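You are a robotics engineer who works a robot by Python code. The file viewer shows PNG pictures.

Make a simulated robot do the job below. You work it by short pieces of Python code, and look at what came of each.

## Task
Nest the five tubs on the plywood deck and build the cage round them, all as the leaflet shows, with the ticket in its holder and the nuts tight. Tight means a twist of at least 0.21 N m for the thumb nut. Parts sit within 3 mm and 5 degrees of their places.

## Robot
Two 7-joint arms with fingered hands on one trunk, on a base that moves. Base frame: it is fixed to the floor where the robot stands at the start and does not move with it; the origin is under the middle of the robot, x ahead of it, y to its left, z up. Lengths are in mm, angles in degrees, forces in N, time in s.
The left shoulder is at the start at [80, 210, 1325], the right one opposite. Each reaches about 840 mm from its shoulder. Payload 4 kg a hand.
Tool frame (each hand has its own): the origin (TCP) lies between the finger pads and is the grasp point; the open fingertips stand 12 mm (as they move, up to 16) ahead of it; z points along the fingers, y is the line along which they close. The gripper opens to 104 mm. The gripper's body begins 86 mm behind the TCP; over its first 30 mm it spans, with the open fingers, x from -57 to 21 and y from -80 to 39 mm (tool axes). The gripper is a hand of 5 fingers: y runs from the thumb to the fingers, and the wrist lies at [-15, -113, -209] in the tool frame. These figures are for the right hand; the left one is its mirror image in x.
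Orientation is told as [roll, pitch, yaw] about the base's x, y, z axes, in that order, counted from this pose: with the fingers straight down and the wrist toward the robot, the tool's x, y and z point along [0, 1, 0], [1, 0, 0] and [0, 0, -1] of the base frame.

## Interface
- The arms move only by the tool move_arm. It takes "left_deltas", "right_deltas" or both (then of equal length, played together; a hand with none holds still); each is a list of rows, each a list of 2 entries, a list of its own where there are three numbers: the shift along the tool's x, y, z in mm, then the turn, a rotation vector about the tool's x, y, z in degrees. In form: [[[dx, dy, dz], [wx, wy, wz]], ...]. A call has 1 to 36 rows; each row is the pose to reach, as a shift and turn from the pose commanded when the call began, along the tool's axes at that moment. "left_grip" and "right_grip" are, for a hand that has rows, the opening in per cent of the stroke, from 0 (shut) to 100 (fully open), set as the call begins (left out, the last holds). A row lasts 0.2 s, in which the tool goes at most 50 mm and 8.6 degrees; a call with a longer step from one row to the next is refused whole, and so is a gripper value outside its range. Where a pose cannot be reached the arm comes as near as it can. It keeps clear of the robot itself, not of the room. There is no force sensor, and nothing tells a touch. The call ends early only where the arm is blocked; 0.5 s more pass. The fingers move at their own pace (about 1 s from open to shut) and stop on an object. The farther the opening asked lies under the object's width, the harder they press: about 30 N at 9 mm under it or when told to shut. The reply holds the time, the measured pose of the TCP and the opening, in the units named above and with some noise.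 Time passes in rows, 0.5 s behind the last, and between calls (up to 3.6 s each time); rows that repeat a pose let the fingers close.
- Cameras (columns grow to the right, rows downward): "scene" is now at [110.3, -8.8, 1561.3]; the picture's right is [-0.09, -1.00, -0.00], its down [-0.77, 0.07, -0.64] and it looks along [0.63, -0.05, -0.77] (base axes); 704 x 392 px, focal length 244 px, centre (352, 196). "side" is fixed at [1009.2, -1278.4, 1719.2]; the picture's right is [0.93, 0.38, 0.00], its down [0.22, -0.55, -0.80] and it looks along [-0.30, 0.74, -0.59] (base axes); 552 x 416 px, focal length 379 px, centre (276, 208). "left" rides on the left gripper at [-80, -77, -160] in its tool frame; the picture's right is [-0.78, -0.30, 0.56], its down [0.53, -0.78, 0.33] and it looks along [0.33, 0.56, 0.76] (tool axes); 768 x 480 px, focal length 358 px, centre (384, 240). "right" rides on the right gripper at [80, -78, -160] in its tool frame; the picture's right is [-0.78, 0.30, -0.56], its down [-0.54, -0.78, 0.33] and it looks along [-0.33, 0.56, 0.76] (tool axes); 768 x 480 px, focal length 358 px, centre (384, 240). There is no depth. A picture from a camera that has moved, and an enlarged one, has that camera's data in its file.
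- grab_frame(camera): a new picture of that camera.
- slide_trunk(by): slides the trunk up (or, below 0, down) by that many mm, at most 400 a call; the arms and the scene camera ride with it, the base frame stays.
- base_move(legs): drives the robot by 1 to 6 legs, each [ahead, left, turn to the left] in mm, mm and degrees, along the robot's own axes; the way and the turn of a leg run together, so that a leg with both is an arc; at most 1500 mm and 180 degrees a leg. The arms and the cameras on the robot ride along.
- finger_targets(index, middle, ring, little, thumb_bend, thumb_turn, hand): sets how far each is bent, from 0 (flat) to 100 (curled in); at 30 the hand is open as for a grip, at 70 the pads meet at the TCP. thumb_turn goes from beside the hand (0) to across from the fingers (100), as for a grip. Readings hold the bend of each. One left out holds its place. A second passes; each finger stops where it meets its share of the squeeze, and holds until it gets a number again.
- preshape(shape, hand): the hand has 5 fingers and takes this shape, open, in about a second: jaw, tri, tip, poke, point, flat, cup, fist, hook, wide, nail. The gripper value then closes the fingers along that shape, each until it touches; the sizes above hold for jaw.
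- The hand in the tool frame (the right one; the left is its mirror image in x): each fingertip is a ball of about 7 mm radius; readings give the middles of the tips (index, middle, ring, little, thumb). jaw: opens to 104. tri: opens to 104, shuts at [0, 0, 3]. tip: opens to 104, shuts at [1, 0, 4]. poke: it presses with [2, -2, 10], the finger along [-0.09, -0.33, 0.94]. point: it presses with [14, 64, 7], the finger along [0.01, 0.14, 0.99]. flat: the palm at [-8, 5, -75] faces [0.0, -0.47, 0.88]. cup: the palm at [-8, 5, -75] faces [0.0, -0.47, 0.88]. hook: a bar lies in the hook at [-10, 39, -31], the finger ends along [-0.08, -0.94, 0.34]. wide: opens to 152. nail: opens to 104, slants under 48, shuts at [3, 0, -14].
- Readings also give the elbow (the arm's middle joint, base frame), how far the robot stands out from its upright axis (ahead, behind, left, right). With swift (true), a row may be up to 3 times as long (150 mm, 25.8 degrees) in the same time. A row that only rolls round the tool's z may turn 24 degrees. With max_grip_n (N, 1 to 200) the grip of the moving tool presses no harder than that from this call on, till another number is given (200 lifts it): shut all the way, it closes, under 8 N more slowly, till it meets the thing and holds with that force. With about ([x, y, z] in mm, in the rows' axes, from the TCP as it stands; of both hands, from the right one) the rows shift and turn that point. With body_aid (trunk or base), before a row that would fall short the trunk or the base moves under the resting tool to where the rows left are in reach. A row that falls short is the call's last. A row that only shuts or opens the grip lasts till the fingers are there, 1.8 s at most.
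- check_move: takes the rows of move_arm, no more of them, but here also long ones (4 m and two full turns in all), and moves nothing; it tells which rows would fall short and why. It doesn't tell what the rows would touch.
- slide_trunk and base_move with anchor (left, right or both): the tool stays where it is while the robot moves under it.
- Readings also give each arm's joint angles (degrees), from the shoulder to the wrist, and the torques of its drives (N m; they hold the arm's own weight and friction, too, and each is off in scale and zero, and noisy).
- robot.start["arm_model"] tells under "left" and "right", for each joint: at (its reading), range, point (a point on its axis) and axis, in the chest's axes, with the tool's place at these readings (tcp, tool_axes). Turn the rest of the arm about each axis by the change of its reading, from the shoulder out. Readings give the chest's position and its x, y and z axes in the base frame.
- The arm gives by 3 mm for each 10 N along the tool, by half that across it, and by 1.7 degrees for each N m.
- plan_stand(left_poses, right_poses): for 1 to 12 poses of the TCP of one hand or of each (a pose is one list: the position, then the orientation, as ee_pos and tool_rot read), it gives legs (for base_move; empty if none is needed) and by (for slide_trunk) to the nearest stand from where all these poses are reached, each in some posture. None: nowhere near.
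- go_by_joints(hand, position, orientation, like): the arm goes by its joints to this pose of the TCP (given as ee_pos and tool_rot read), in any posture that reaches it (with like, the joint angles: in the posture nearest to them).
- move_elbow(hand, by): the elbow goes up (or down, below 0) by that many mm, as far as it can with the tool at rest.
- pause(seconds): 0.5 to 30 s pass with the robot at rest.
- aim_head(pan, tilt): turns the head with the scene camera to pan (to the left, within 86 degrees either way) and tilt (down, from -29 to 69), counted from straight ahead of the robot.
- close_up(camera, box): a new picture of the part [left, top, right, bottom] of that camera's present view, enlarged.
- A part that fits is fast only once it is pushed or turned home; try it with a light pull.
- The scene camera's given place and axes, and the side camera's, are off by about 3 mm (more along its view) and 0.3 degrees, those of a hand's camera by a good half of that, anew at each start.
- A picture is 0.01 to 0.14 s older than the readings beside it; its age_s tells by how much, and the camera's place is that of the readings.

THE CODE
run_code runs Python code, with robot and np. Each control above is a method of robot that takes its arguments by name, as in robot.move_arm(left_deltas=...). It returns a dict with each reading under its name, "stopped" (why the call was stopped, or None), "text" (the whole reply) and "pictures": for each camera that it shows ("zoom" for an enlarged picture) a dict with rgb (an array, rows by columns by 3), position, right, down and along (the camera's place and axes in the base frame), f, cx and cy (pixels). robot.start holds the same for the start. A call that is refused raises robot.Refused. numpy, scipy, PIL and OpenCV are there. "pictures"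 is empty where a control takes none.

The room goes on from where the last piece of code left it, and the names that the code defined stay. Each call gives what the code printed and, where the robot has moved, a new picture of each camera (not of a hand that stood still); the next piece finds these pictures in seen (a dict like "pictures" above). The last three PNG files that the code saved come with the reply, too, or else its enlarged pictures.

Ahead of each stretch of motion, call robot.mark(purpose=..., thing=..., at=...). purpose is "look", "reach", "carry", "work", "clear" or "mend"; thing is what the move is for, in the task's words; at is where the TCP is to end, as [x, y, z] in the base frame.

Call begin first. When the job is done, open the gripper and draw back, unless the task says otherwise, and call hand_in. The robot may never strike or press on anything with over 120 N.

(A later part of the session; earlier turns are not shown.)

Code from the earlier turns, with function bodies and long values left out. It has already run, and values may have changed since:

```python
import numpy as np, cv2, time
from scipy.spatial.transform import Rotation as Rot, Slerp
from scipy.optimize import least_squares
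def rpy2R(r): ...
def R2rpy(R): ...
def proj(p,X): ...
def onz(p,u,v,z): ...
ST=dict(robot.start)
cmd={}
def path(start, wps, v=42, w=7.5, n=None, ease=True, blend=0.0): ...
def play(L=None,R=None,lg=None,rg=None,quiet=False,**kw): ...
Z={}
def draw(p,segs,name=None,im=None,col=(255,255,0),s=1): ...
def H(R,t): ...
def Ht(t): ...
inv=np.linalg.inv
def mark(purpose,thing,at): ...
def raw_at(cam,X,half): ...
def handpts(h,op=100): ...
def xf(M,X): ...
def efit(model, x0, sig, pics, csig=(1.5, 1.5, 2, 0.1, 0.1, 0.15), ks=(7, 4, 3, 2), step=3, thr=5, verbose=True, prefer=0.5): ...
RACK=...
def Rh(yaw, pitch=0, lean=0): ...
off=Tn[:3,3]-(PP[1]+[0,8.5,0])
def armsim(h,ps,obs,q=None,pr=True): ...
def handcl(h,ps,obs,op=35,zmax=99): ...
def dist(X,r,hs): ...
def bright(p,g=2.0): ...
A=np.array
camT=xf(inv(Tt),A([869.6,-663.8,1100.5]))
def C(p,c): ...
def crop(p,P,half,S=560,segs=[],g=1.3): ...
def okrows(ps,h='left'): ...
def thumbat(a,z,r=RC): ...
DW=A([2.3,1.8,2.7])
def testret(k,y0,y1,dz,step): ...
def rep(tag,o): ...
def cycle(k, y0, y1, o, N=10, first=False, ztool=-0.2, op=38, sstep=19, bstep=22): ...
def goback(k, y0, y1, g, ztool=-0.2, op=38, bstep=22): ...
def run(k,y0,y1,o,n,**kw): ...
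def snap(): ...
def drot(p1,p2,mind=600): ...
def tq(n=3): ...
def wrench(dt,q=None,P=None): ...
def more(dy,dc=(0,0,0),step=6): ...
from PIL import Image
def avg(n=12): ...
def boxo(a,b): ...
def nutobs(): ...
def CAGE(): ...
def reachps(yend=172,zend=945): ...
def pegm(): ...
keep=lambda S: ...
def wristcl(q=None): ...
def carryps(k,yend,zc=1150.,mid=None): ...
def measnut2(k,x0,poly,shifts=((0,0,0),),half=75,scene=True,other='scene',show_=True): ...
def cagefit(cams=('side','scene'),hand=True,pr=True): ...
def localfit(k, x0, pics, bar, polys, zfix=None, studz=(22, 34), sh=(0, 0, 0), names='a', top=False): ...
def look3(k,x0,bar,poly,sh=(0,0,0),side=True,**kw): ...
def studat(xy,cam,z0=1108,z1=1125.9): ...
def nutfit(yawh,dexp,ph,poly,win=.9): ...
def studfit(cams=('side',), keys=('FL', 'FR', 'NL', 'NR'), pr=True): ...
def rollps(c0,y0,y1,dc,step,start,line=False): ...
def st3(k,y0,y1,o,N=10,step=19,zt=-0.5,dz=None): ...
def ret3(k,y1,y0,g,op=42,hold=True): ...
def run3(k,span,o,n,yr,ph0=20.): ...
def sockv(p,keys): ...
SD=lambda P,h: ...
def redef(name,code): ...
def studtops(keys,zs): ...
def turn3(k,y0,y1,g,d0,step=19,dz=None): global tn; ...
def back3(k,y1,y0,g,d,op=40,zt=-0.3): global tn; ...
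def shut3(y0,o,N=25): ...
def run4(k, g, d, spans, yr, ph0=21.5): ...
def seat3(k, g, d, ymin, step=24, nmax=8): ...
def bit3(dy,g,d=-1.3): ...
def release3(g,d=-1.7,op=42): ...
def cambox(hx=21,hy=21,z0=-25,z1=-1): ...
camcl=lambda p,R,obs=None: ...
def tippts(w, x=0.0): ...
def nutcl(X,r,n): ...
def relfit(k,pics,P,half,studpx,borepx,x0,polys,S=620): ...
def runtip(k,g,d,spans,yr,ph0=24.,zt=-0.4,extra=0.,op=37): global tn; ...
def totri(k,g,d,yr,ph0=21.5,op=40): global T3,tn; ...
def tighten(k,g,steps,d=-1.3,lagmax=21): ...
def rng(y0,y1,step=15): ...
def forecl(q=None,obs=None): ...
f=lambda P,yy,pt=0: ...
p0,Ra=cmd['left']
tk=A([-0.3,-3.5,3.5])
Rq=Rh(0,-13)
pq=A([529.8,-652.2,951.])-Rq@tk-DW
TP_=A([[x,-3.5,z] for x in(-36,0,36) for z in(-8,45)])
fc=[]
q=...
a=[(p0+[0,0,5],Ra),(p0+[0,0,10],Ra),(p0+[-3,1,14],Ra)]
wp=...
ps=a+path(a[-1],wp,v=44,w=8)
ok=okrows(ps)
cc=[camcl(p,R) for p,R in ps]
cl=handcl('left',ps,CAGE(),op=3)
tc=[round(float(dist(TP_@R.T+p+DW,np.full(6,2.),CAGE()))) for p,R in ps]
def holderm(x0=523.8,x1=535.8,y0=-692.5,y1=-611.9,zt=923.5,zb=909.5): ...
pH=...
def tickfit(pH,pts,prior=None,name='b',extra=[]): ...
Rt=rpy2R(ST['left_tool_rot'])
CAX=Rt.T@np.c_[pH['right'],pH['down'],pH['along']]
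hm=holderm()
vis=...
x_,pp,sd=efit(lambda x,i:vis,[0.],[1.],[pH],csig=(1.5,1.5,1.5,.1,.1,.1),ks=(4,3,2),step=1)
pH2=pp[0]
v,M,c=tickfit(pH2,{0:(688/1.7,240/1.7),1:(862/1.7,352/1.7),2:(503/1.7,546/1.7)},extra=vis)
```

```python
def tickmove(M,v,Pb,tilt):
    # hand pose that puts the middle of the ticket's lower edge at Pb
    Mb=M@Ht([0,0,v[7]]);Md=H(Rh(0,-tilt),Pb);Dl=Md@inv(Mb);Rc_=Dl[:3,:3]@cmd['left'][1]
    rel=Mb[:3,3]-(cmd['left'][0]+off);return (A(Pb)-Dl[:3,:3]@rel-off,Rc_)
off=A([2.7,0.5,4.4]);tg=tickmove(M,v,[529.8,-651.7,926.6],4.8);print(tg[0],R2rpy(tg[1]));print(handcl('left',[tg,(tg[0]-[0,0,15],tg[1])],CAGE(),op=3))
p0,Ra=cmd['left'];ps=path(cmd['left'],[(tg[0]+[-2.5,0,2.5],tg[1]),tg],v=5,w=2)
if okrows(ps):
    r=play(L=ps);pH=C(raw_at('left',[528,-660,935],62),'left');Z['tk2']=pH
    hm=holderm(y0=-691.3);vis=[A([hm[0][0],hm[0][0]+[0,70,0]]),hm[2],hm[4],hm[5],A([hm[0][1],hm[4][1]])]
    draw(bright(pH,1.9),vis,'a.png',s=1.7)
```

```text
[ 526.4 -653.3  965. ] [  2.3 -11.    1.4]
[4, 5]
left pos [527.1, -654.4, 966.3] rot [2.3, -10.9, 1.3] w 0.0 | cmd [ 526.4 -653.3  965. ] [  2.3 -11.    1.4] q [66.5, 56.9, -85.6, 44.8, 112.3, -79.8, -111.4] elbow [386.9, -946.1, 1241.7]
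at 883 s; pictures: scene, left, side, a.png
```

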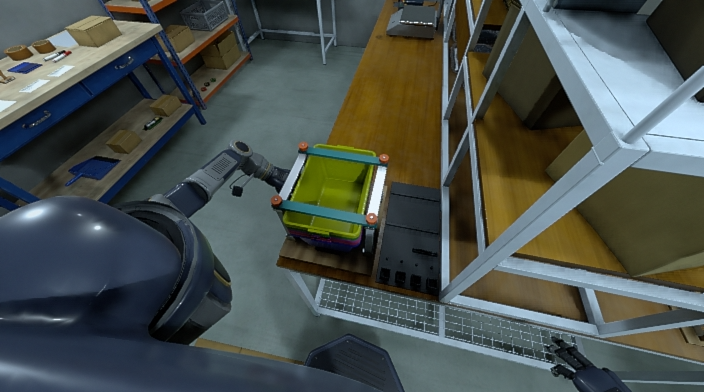

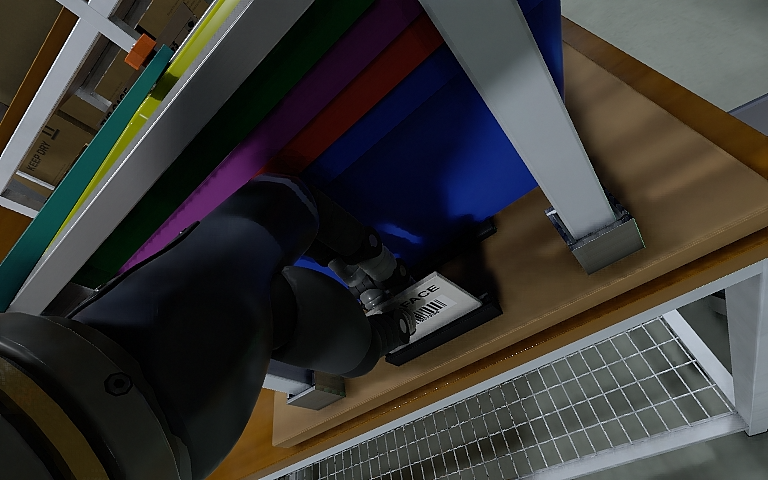

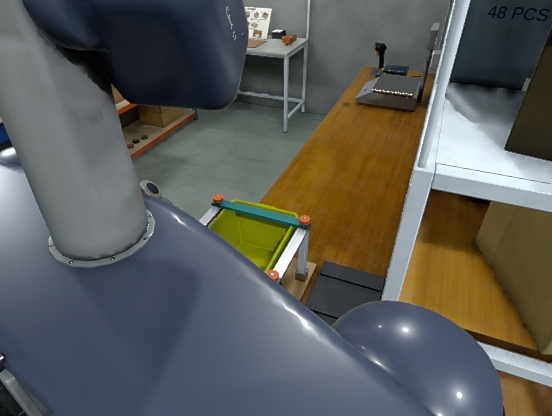

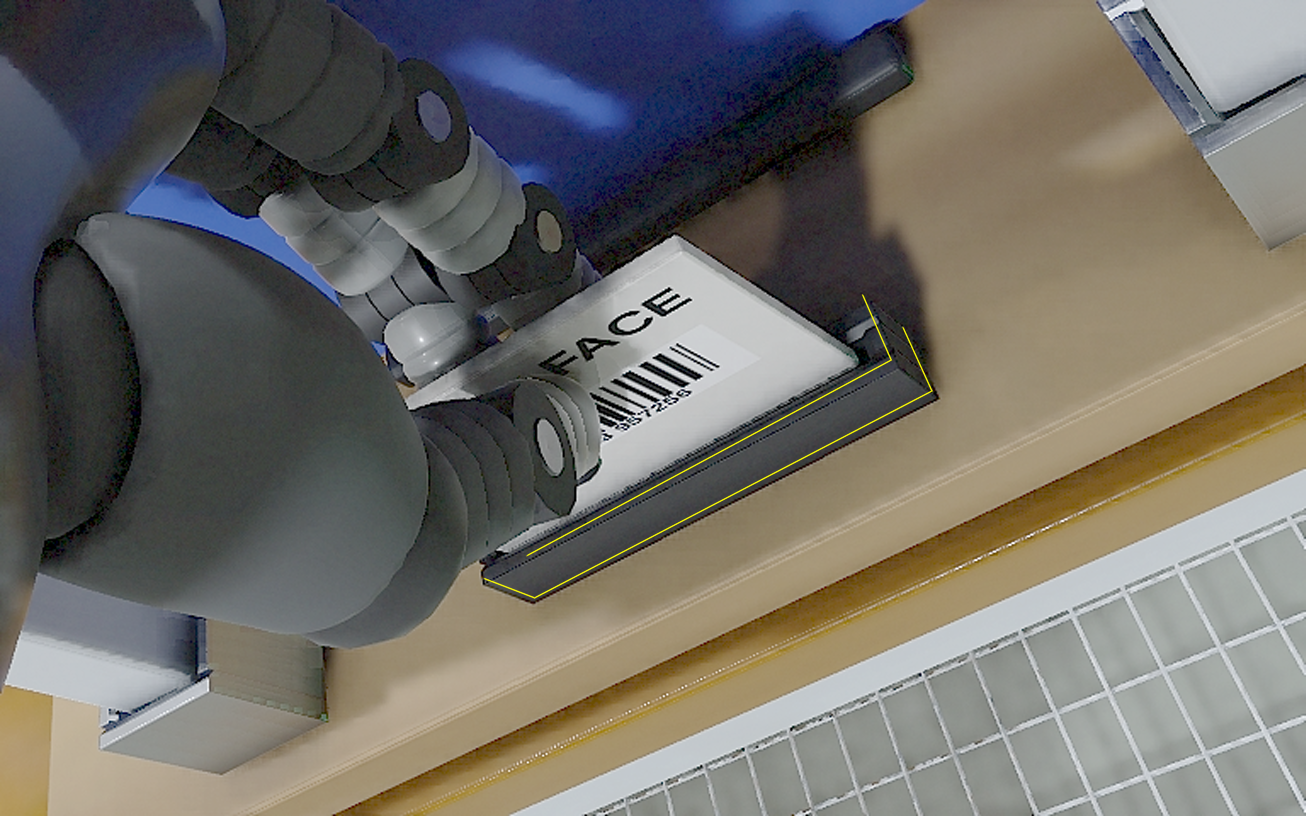

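```python
import inspect
pr=robot.grab_frame(camera='left')['pictures']['left']
pH=C(pr,'left')
Z['tk3']=pH
v3,M3,c3=tickfit(pH,{0:(678/1.7,250/1.7),1:(853/1.7,366/1.7),2:(497/1.7,550/1.7)},name='a',extra=holderm(y0=-691.3))
zp=C(raw_at('left',[529.8,-652,925],50),'left')
Image.fromarray((255*(zp['rgb']/255.)**(1/1.9)).astype('uint8')).resize((1228,768),Image.BICUBIC).save('b.png')
ps=SD(A([530,-652,930.]),70)
Image.fromarray(draw(ps,holderm(y0=-691.3),s=1.5)).save('c.png')
print(ST['left_grip_width'],ST['left_fingertips'],ST['left_bend'])
```

```text
picked [ -44.2   -5.7 -128.9  -12.6   -2.3    6.5   71.6   49.3]
n [15] of [244] med px 0.32 cam [[-0.0, 0.0, -0.0, -0.0, -0.0, 0.0]]
edges [ -44.2   -5.7 -128.9  -13.    -2.6    5.7   71.6   49.3] [0.7 0.4 0.7 0.5 0.7 0.6 0.2 0.2]
corners [[462.1, -732.0, 1082.4], [482.0, -732.4, 1037.2], [487.4, -661.0, 1039.0], [467.4, -660.6, 1084.1]]
tilt from upright 23.8, yaw -4.3, slope 1.4 true tcp - cmd [0.  0.  2.8]
0.0 [[-9.0, 2.3, 3.8], [10.6, 2.5, 4.1], [25.1, -4.4, -66.0], [36.7, -6.2, -70.5], [-0.1, -9.9, 3.7]] [70.0, 71.0, 100.0, 100.0, 68.0, 100.0]
at 883 s; pictures: a.png, b.png, c.png
```

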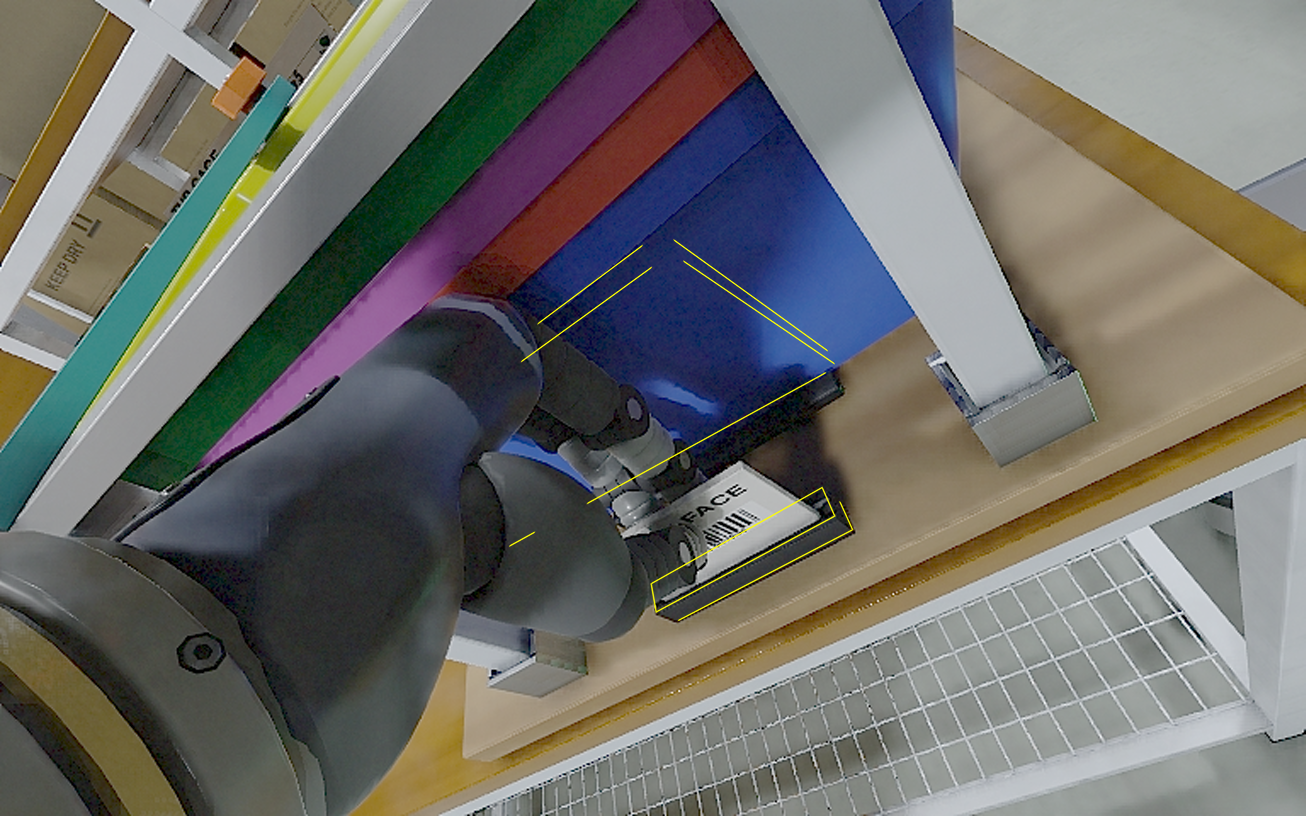

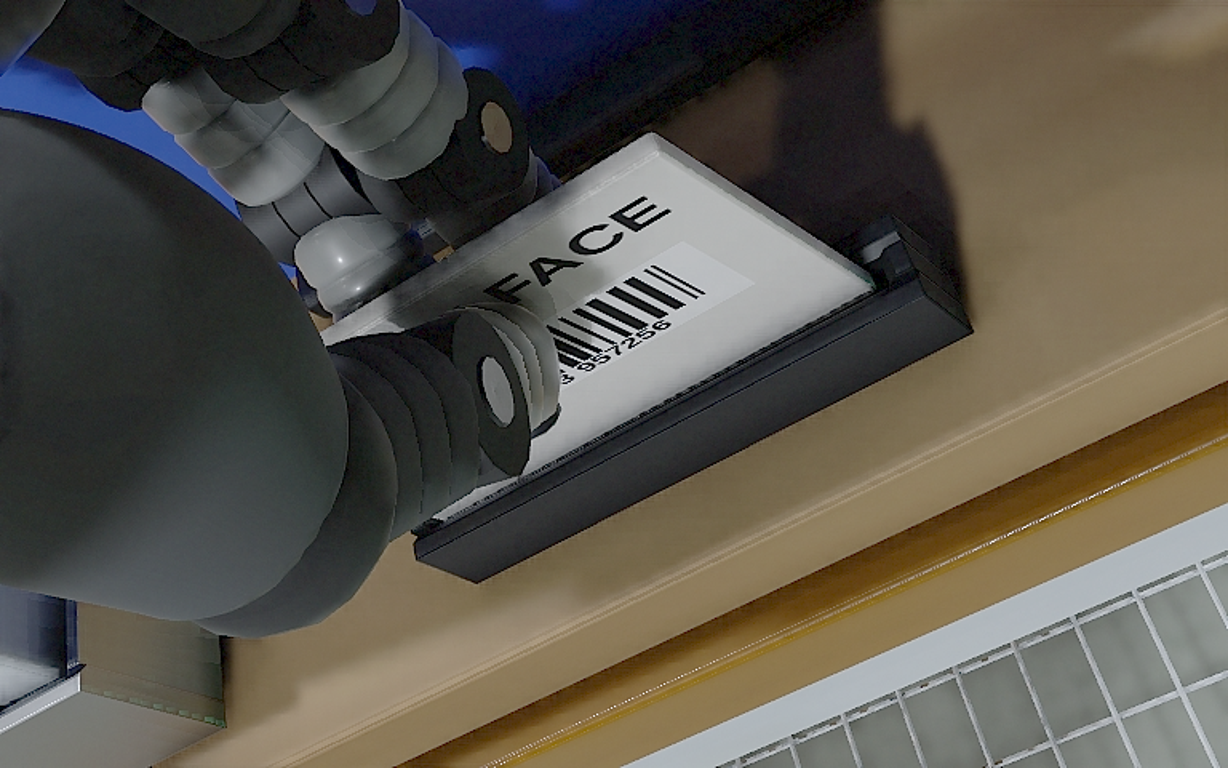

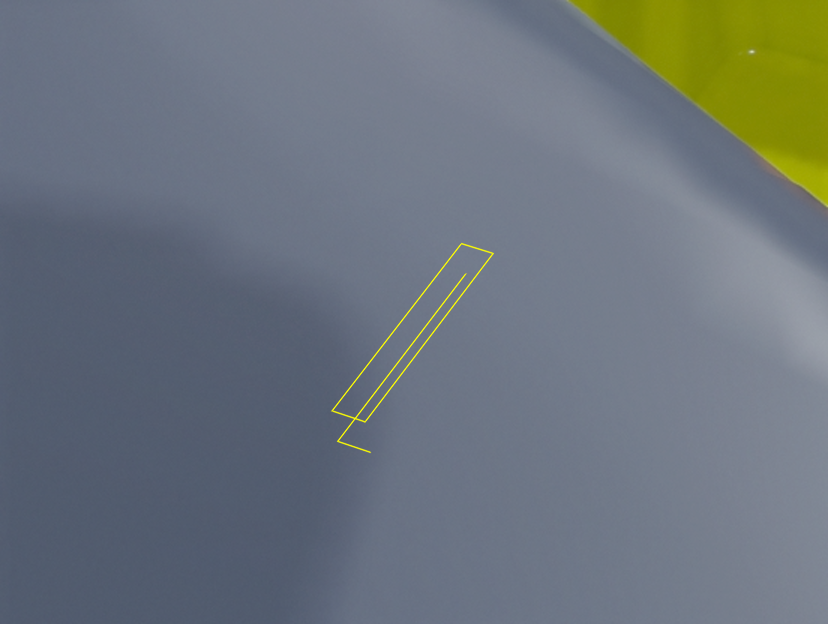

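```python
print(zp['rgb'].shape)
k=1228/zp['rgb'].shape[1]
mod=lambda x,i: (holderm(y0=-691.3)[0:1]+holderm(y0=-691.3)[2:3]+holderm(y0=-691.3)[4:6]+sockv(pH,['NL','NR']))
x,pp,sd=efit(mod,[0],[1],[pH],csig=(2,2,2,.05,.05,.05),ks=(5,3,2),step=1)
dC=pp[0]['position']-pH['position'];print('cam shift',dC)
zq=dict(zp);zq['position']=zp['position']+dC
hm=holderm(y0=-691.3)
x,pq,sd=efit(lambda x,i:[hm[0],hm[2],hm[4],hm[5]],[0],[1],[zq],csig=(.7,.7,.7,.02,.02,.02),ks=(8,5,3),step=1,thr=3)
zq=pq[0];print(zq['position']-zp['position'])
slot=[A([[527.8,-687.6,923.5],[527.8,-615.6,923.5],[531.8,-615.6,923.5],[531.8,-687.6,923.5],[527.8,-687.6,923.5]])]
v3,M3,c3=tickfit(zq,{0:(660/k,150/k),1:(875/k,290/k),2:(440/k,522/k)},name='a',extra=hm+slot)
im=(255*(zp['rgb']/255.)**(1/2.6)).astype('uint8')
a=im[int(180/k):int(380/k),int(760/k):int(1000/k)];b=im[int(430/k):int(630/k),int(370/k):int(610/k)]
Image.fromarray(np.hstack([cv2.resize(a,(720,600),interpolation=cv2.INTER_CUBIC),cv2.resize(b,(720,600),interpolation=cv2.INTER_CUBIC)])).save('b.png')
```

```text
(480, 768, 3)
n [285] of [470] med px 0.30 cam [[-0.57, -0.83, 0.73, -0.03, -0.02, -0.05]]
cam shift [1.2 0.3 0.3]
n [156] of [182] med px 0.64 cam [[-0.24, 0.09, 0.13, -0.01, -0.0, -0.02]]
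[1.2 0.5 0.3]
picked [ 1.2 -3.3 -7.5  7.2 -2.6  2.1 69.8 50. ]
n [226] of [246] med px 0.08 cam [[0.0, 0.0, -0.0, -0.0, 0.0, -0.0]]
edges [ 1.2 -3.2 -7.7  7.2 -2.7  2.  69.8 50. ] [0.2 0.3 0.5 0.2 0.2 0.1 0.2 0.2]
corners [[524.3, -686.3, 975.3], [527.5, -686.5, 925.4], [527.9, -616.7, 925.2], [524.7, -616.5, 975.1]]
tilt from upright 3.7, yaw -0.3, slope -0.2 true tcp - cmd [1.3 0.6 3.1]
at 883 s; pictures: a.png, b.png
```

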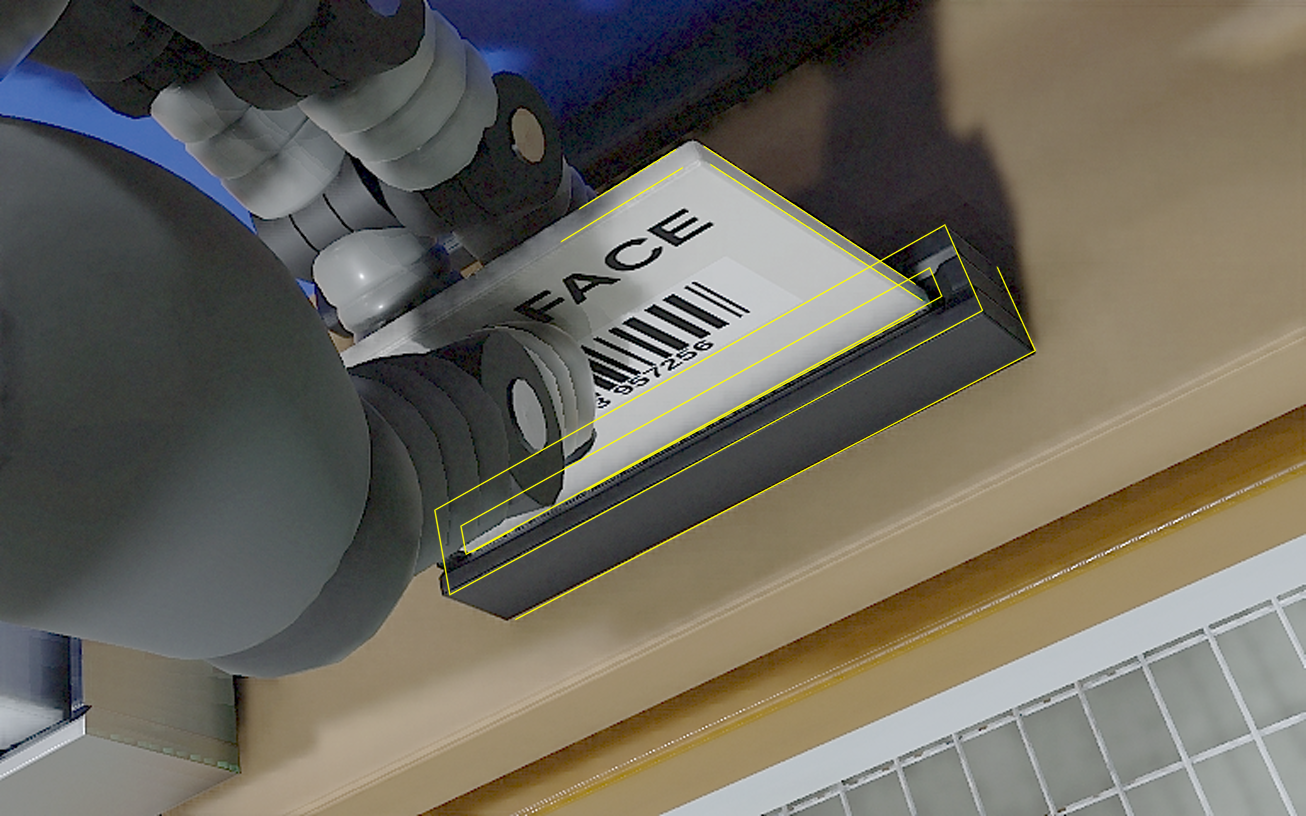

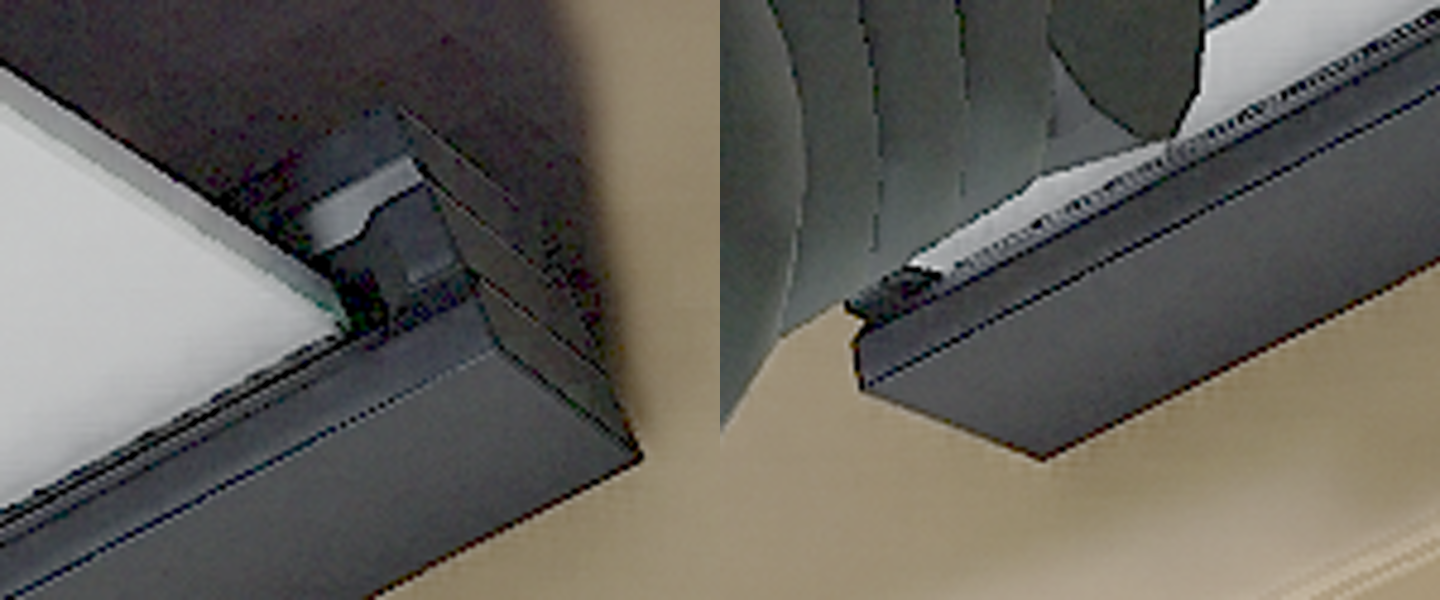

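```python
kk=1228/768
L_=lambda u,v_:A([int(760/kk)+u/720*(int(1000/kk)-int(760/kk)),int(180/kk)+v_/600*(int(380/kk)-int(180/kk))])
R_=lambda u,v_:A([int(370/kk)+(u-720)/720*(int(610/kk)-int(370/kk)),int(430/kk)+v_/600*(int(630/kk)-int(430/kk))])
obs=[L_(497,343),L_(642,458),L_(398,105),R_(862,388),R_(1043,460)]
def hp(x):
    x0,y0,zt,Ln,Wd,Hh,yw=x;Rz=Rot.from_euler('z',yw,degrees=True).as_matrix()
    return A([[0,0,0],[0,0,-Hh],[Wd,0,0],[0,Ln,0],[0,Ln,-Hh]])@Rz.T+[x0,y0,zt]
for Lfix in (79,79.4,80,81):
    f=least_squares(lambda x:np.r_[(proj(zq,hp(x))-A(obs)).ravel(),(x[3]-Lfix)*30],[523.8,-691.3,923.5,80,12,14,0]);x=f.x
    print(Lfix,x.round(2),'bottom z %.1f'%(x[2]-x[5]),'rms',np.sqrt((f.fun**2).mean()).round(2),'slot centre',(hp(x)[[2,3]].mean(0)).round(1))
    print('   end profile',[onz(zq,*L_(*q),x[2]-dz).round(1).tolist() for q,dz in (((478,295),0),((467,270),1.3),((420,180),1.3),((410,157),0))])
print(zq['position'])
```

```text
79 [ 521.6 -692.3  927.    79.    11.5   13.5   -0.5] bottom z 913.5 rms 0.32 slot centre [ 527.7 -652.9  927. ]
   end profile [[523.9, -692.4, 927.0], [525.8, -692.0, 925.7], [530.4, -691.8, 925.7], [530.7, -692.1, 927.0]]
79.4 [ 522.1 -692.   926.1   79.4   11.6   13.6   -0.5] bottom z 912.6 rms 0.32 slot centre [ 528.2 -652.4  926.1]
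   end profile [[524.4, -692.1, 926.1], [526.3, -691.8, 924.8], [530.9, -691.5, 924.8], [531.3, -691.9, 926.1]]
80 [ 522.8 -691.7  924.8   80.    11.7   13.7   -0.5] bottom z 911.1 rms 0.32 slot centre [ 529.  -651.7  924.7]
   end profile [[525.1, -691.8, 924.7], [527.1, -691.4, 923.4], [531.7, -691.1, 923.4], [532.1, -691.5, 924.7]]
81 [ 524.1 -691.   922.5   81.    11.8   13.8   -0.5] bottom z 908.6 rms 0.32 slot centre [ 530.4 -650.6  922.5]
   end profile [[526.4, -691.1, 922.5], [528.4, -690.8, 921.2], [533.1, -690.5, 921.2], [533.5, -690.9, 922.5]]
[ 421.5 -741.9 1107.5]
at 883 s; pictures: none, as the robot has not moved
```

```python
p0,Rc=cmd['left']
mark('carry','ticket',p0+[3,.2,-13])
L=[(p0+A(d),Rc) for d in ([1.3,.1,.4],[2.0,.2,0],[2.0,.2,-1.5],[2.1,.2,-3.2],[2.2,.2,-4.5])]
print(handcl('left',L,CAGE(),op=3))
t0=A(ST['left_joint torques'])
r=play(L=L)
print(A(ST['left_joint torques'])-t0)
zp2=C(raw_at('left',[529.8,-652,925],50),'left');Z['tk4']=zp2
Image.fromarray((255*(zp2['rgb']/255.)**(1/2.1)).astype('uint8')).resize((1228,768),Image.BICUBIC).save('b.png')
```

```text
[3, 2, 2, 2, 2]
left pos [529.0, -653.4, 962.5] rot [2.3, -11.2, 1.5] w 0.0 | cmd [ 528.6 -653.1  960.5] [  2.3 -11.    1.4] q [66.0, 56.5, -85.3, 44.0, 112.3, -79.7, -111.9] elbow [390.3, -943.2, 1240.2]
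[-0.8 -0.7  0.1 -0.3 -0.   0.1  0. ]
at 884 s; pictures: scene, left, side, b.png
```

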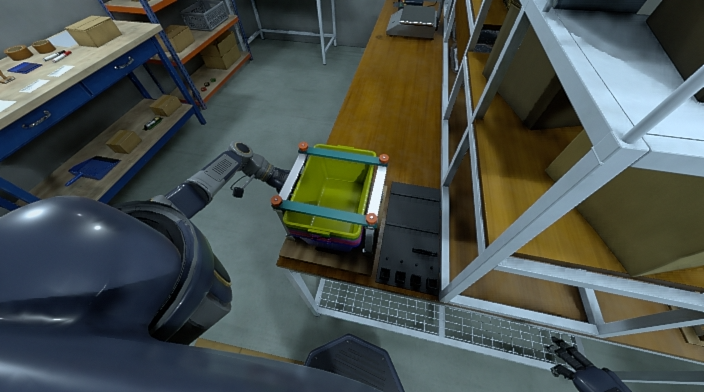

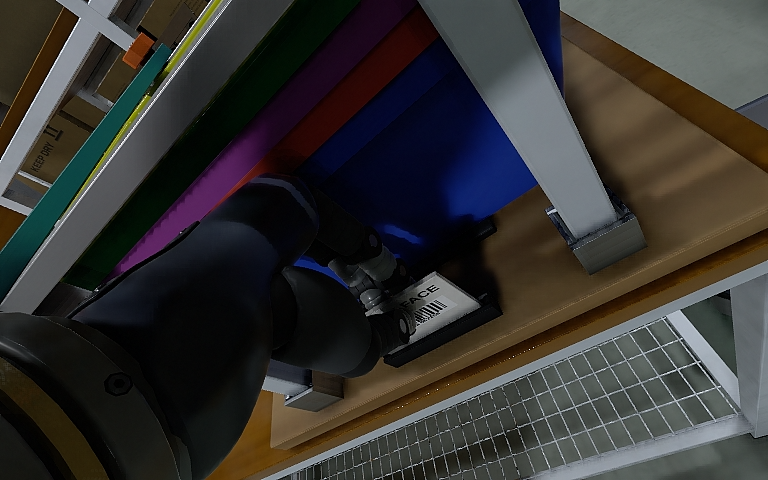

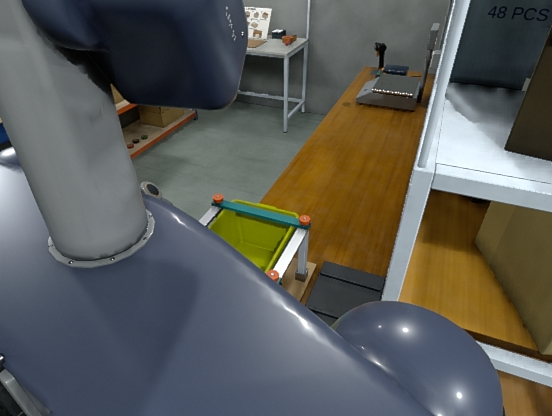

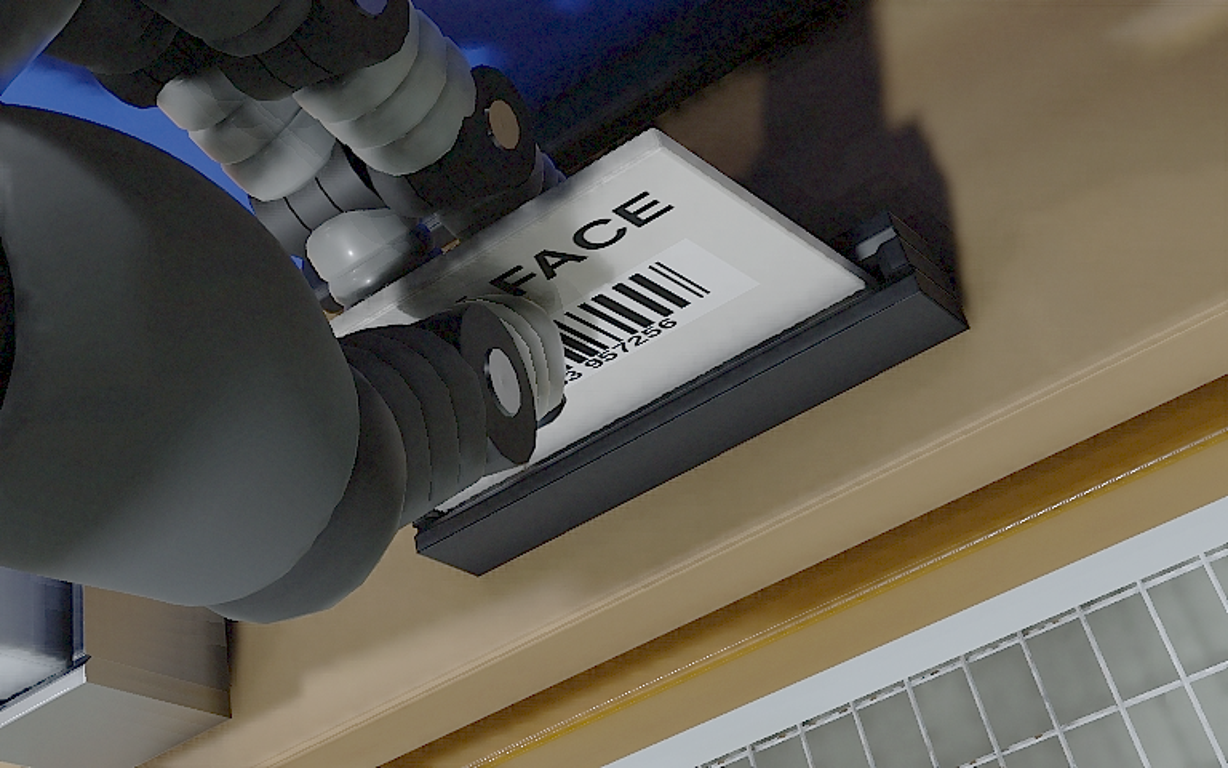

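```python
def regz(zp,ref=None):
    hm=holderm(x0=523.4,x1=535.2,y0=-691.3,y1=-610.8,zt=923.6,zb=909.8)
    x,pq,sd=efit(lambda x,i:[hm[0],hm[2],hm[4],hm[5]],[0],[1],[zp],csig=(2,2,2,.02,.02,.02),ks=(10,6,3),step=1,thr=3)
    print('shift',pq[0]['position']-zp['position']);return pq[0],hm
for nm,z_,pk in (('c',zp,{0:(660/kk,150/kk),1:(875/kk,290/kk),2:(440/kk,522/kk)}),('a',zp2,{0:(661/kk,143/kk),1:(870/kk,288/kk),2:(441/kk,514/kk)})):
    zq,hm=regz(z_)
    v3,M3,c3=tickfit(zq,pk,name=nm,extra=hm)
print(ST['left_fingertips'],ST['left_bend'])
print(zp['position'],zp2['position'])
X,rr=handpts('left',3);Pw=X@cmd['left'][1].T+cmd['left'][0]+DW
d=[dist(Pw[i:i+1],rr[i:i+1],CAGE()) for i in range(len(X))];o=np.argsort(d)[:6];print([(X[i].round(0).tolist(),Pw[i].round(0).tolist(),rr[i],round(float(d[i]),1)) for i in o])
```

```text
n [158] of [182] med px 0.62 cam [[-0.5, -0.37, 1.49, -0.01, -0.0, -0.02]]
shift [ 1.4  0.7 -0.4]
picked [ 1.2 -3.3 -7.5  7.2 -2.6  2.1 69.8 50. ]
n [226] of [246] med px 0.08 cam [[0.0, 0.0, -0.0, -0.0, 0.0, -0.0]]
edges [ 1.2 -3.2 -7.7  7.2 -2.7  2.  69.8 50. ] [0.2 0.3 0.5 0.2 0.2 0.1 0.2 0.2]
corners [[524.4, -686.1, 974.6], [527.6, -686.3, 924.6], [528.0, -616.5, 924.4], [524.8, -616.3, 974.4]]
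tilt from upright 3.7, yaw -0.3, slope -0.2 true tcp - cmd [-0.8  0.6  6.8]
n [166] of [182] med px 0.39 cam [[-0.22, -0.2, 0.02, -0.01, -0.0, -0.02]]
shift [0.2 0.1 0.2]
picked [ 1.4 -3.3 -8.3  8.1 -1.9  2.1 69.8 50. ]
n [206] of [245] med px 0.13 cam [[0.0, 0.0, 0.0, -0.0, 0.0, -0.0]]
edges [ 1.4 -3.3 -8.4  7.7 -2.   1.9 69.8 50. ] [0.2 0.3 0.5 0.2 0.2 0.1 0.2 0.2]
corners [[526.3, -685.6, 971.6], [529.4, -685.2, 921.7], [529.3, -615.4, 922.2], [526.2, -615.8, 972.2]]
tilt from upright 3.5, yaw 0.1, slope 0.5 true tcp - cmd [1.  1.1 3.6]
[[-9.0, 2.3, 3.8], [10.6, 2.5, 4.1], [25.1, -4.4, -66.0], [36.7, -6.2, -70.5], [-0.1, -9.9, 3.7]] [71.0, 71.0, 100.0, 100.0, 68.0, 100.0]
[ 420.3 -742.4 1107.2] [ 422.6 -741.7 1102.7]
[([11.0, 29.0, -61.0], [547.0, -642.0, 1029.0], np.float64(10.0), 1.8), ([-6.0, 28.0, -61.0], [547.0, -659.0, 1028.0], np.float64(10.0), 2.4), ([28.0, 28.0, -62.0], [546.0, -625.0, 1030.0], np.float64(10.0), 3.3), ([-6.0, 28.0, -84.0], [543.0, -660.0, 1051.0], np.float64(10.0), 6.3), ([11.0, 28.0, -84.0], [542.0, -643.0, 1051.0], np.float64(10.0), 6.8), ([28.0, 28.0, -84.0], [542.0, -626.0, 1052.0], np.float64(10.0), 7.4)]
at 884 s; pictures: c.png, a.png
```

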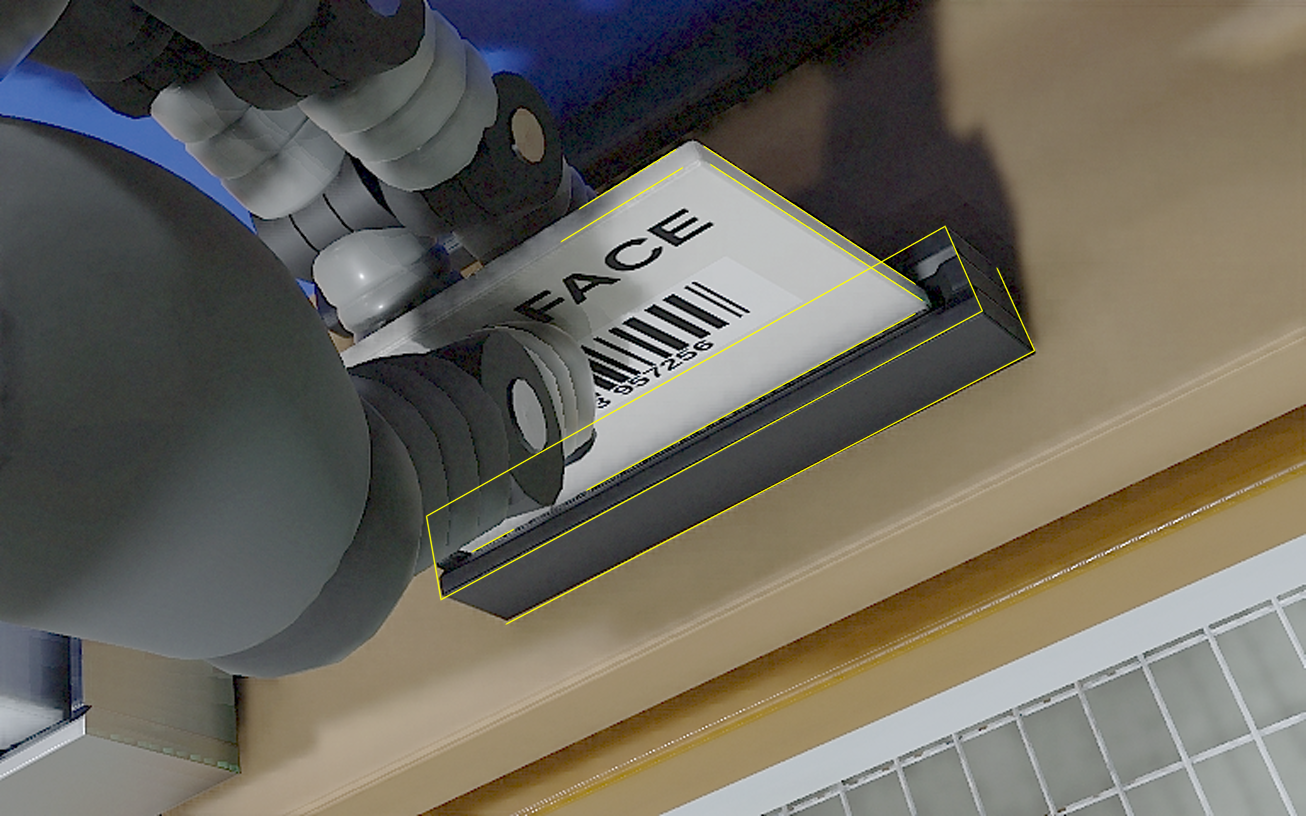

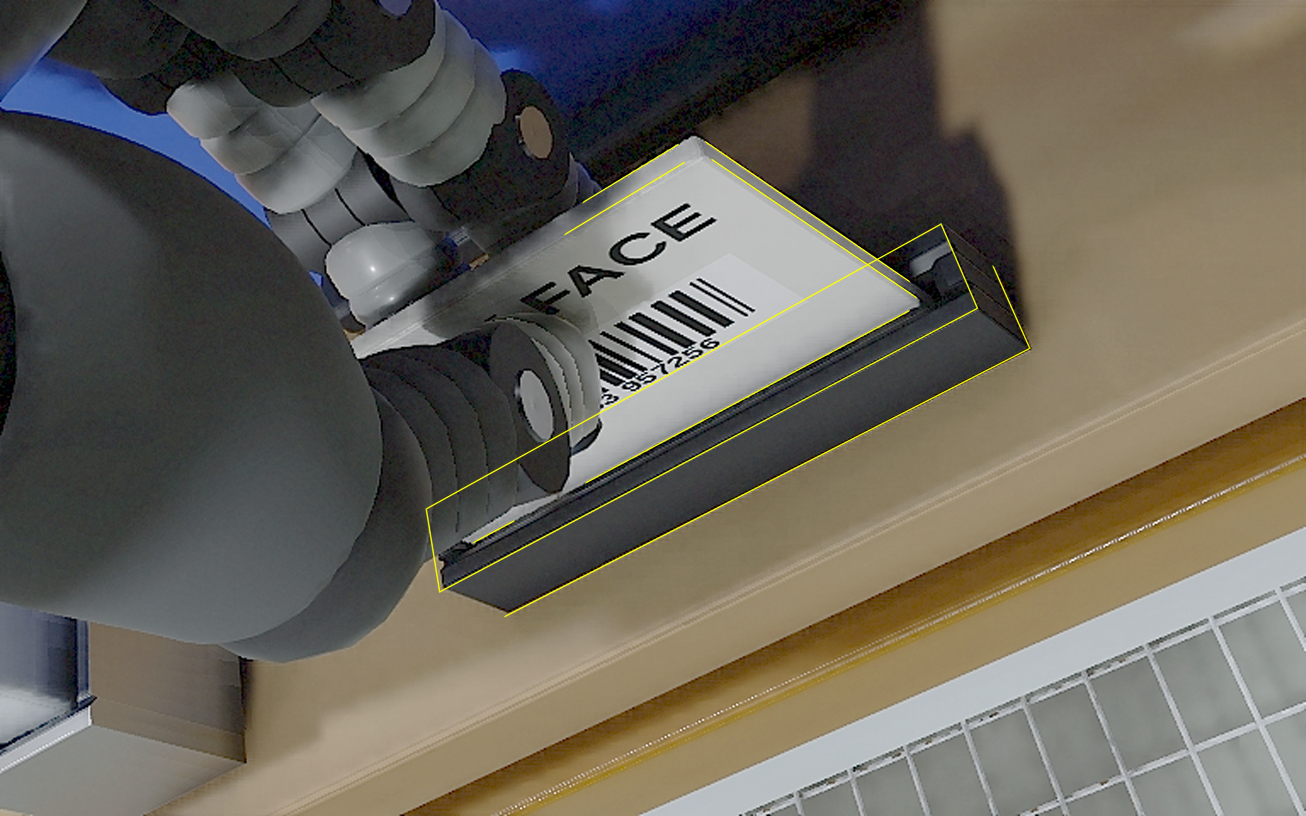

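```python
ims=[]
for P in ([529,-687,922],[529,-615,922]):
    z_=C(raw_at('left',P,10),'left')
    q,im=crop(z_,A(P,float),9,S=700,g=2.6);ims.append(im)
Image.fromarray(np.hstack(ims)).save('b.png')
print(ST['left_ee_pos'],ST['left_joint torques'],t0)
```

```text
[529.0, -653.4, 962.5] [-1.57, 11.68, 2.45, 3.63, 0.9, -0.37, -0.03] [-0.7 12.4  2.4  3.9  0.9 -0.5 -0. ]
at 884 s; pictures: b.png
```

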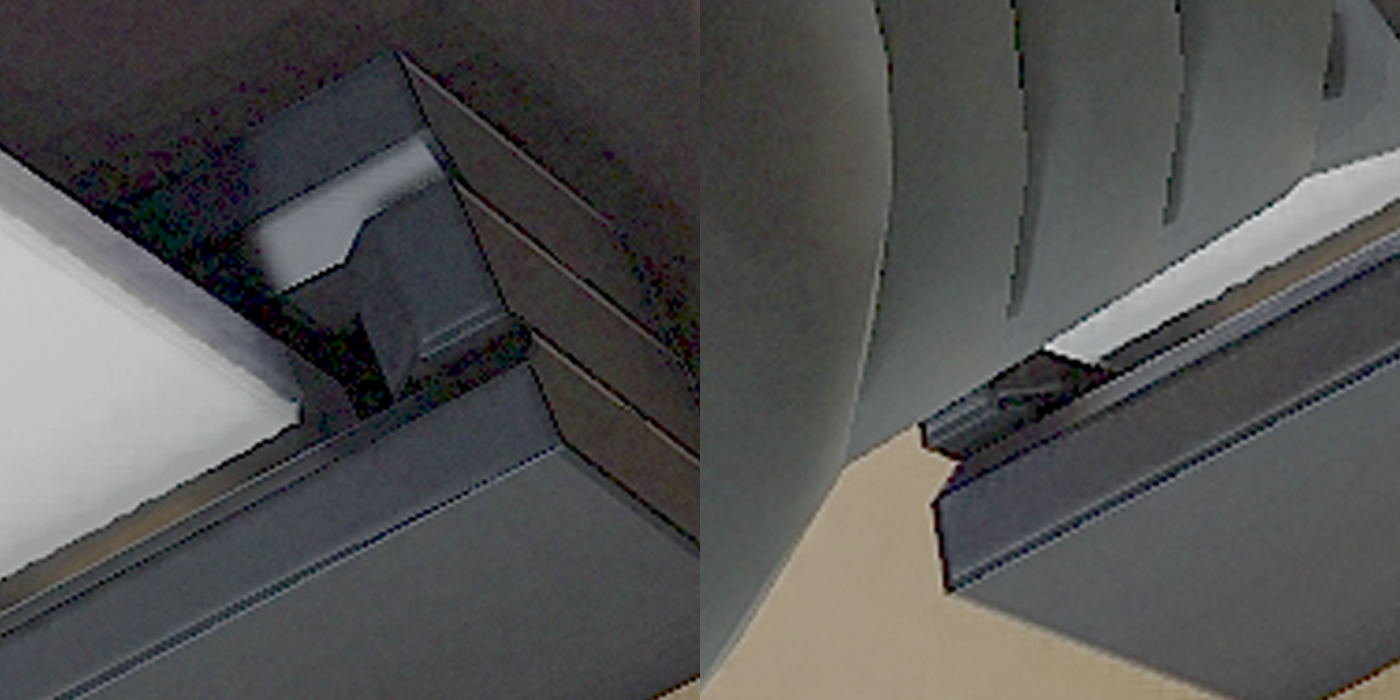

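```python
p0,Rc=cmd['left']
L=[(p0+A(d),Rc) for d in ([0,-.6,-.8],[.1,-.6,-2.6],[.2,-.6,-4.6],[.3,-.6,-6.0])]
print(handcl('left',L,CAGE(),op=3))
t0=A(ST['left_joint torques'])
r=play(L=L)
print(A(ST['left_joint torques'])-t0)
zp3=C(raw_at('left',[529.8,-652,925],50),'left');Z['tk5']=zp3
Image.fromarray((255*(zp3['rgb']/255.)**(1/2.1)).astype('uint8')).resize((1228,768),Image.BICUBIC).save('b.png')
```

```text
[2, 2, 2, 2]
left pos [529.9, -654.6, 955.1] rot [2.3, -10.9, 1.3] w 0.0 | cmd [ 528.9 -653.7  954.5] [  2.3 -11.    1.4] q [65.4, 55.9, -85.2, 42.9, 112.0, -79.4, -112.7] elbow [390.0, -945.4, 1239.9]
[ 0.4  0.8  0.3 -0.4 -0.1 -0.  -0. ]
at 885 s; pictures: scene, left, side, b.png
```

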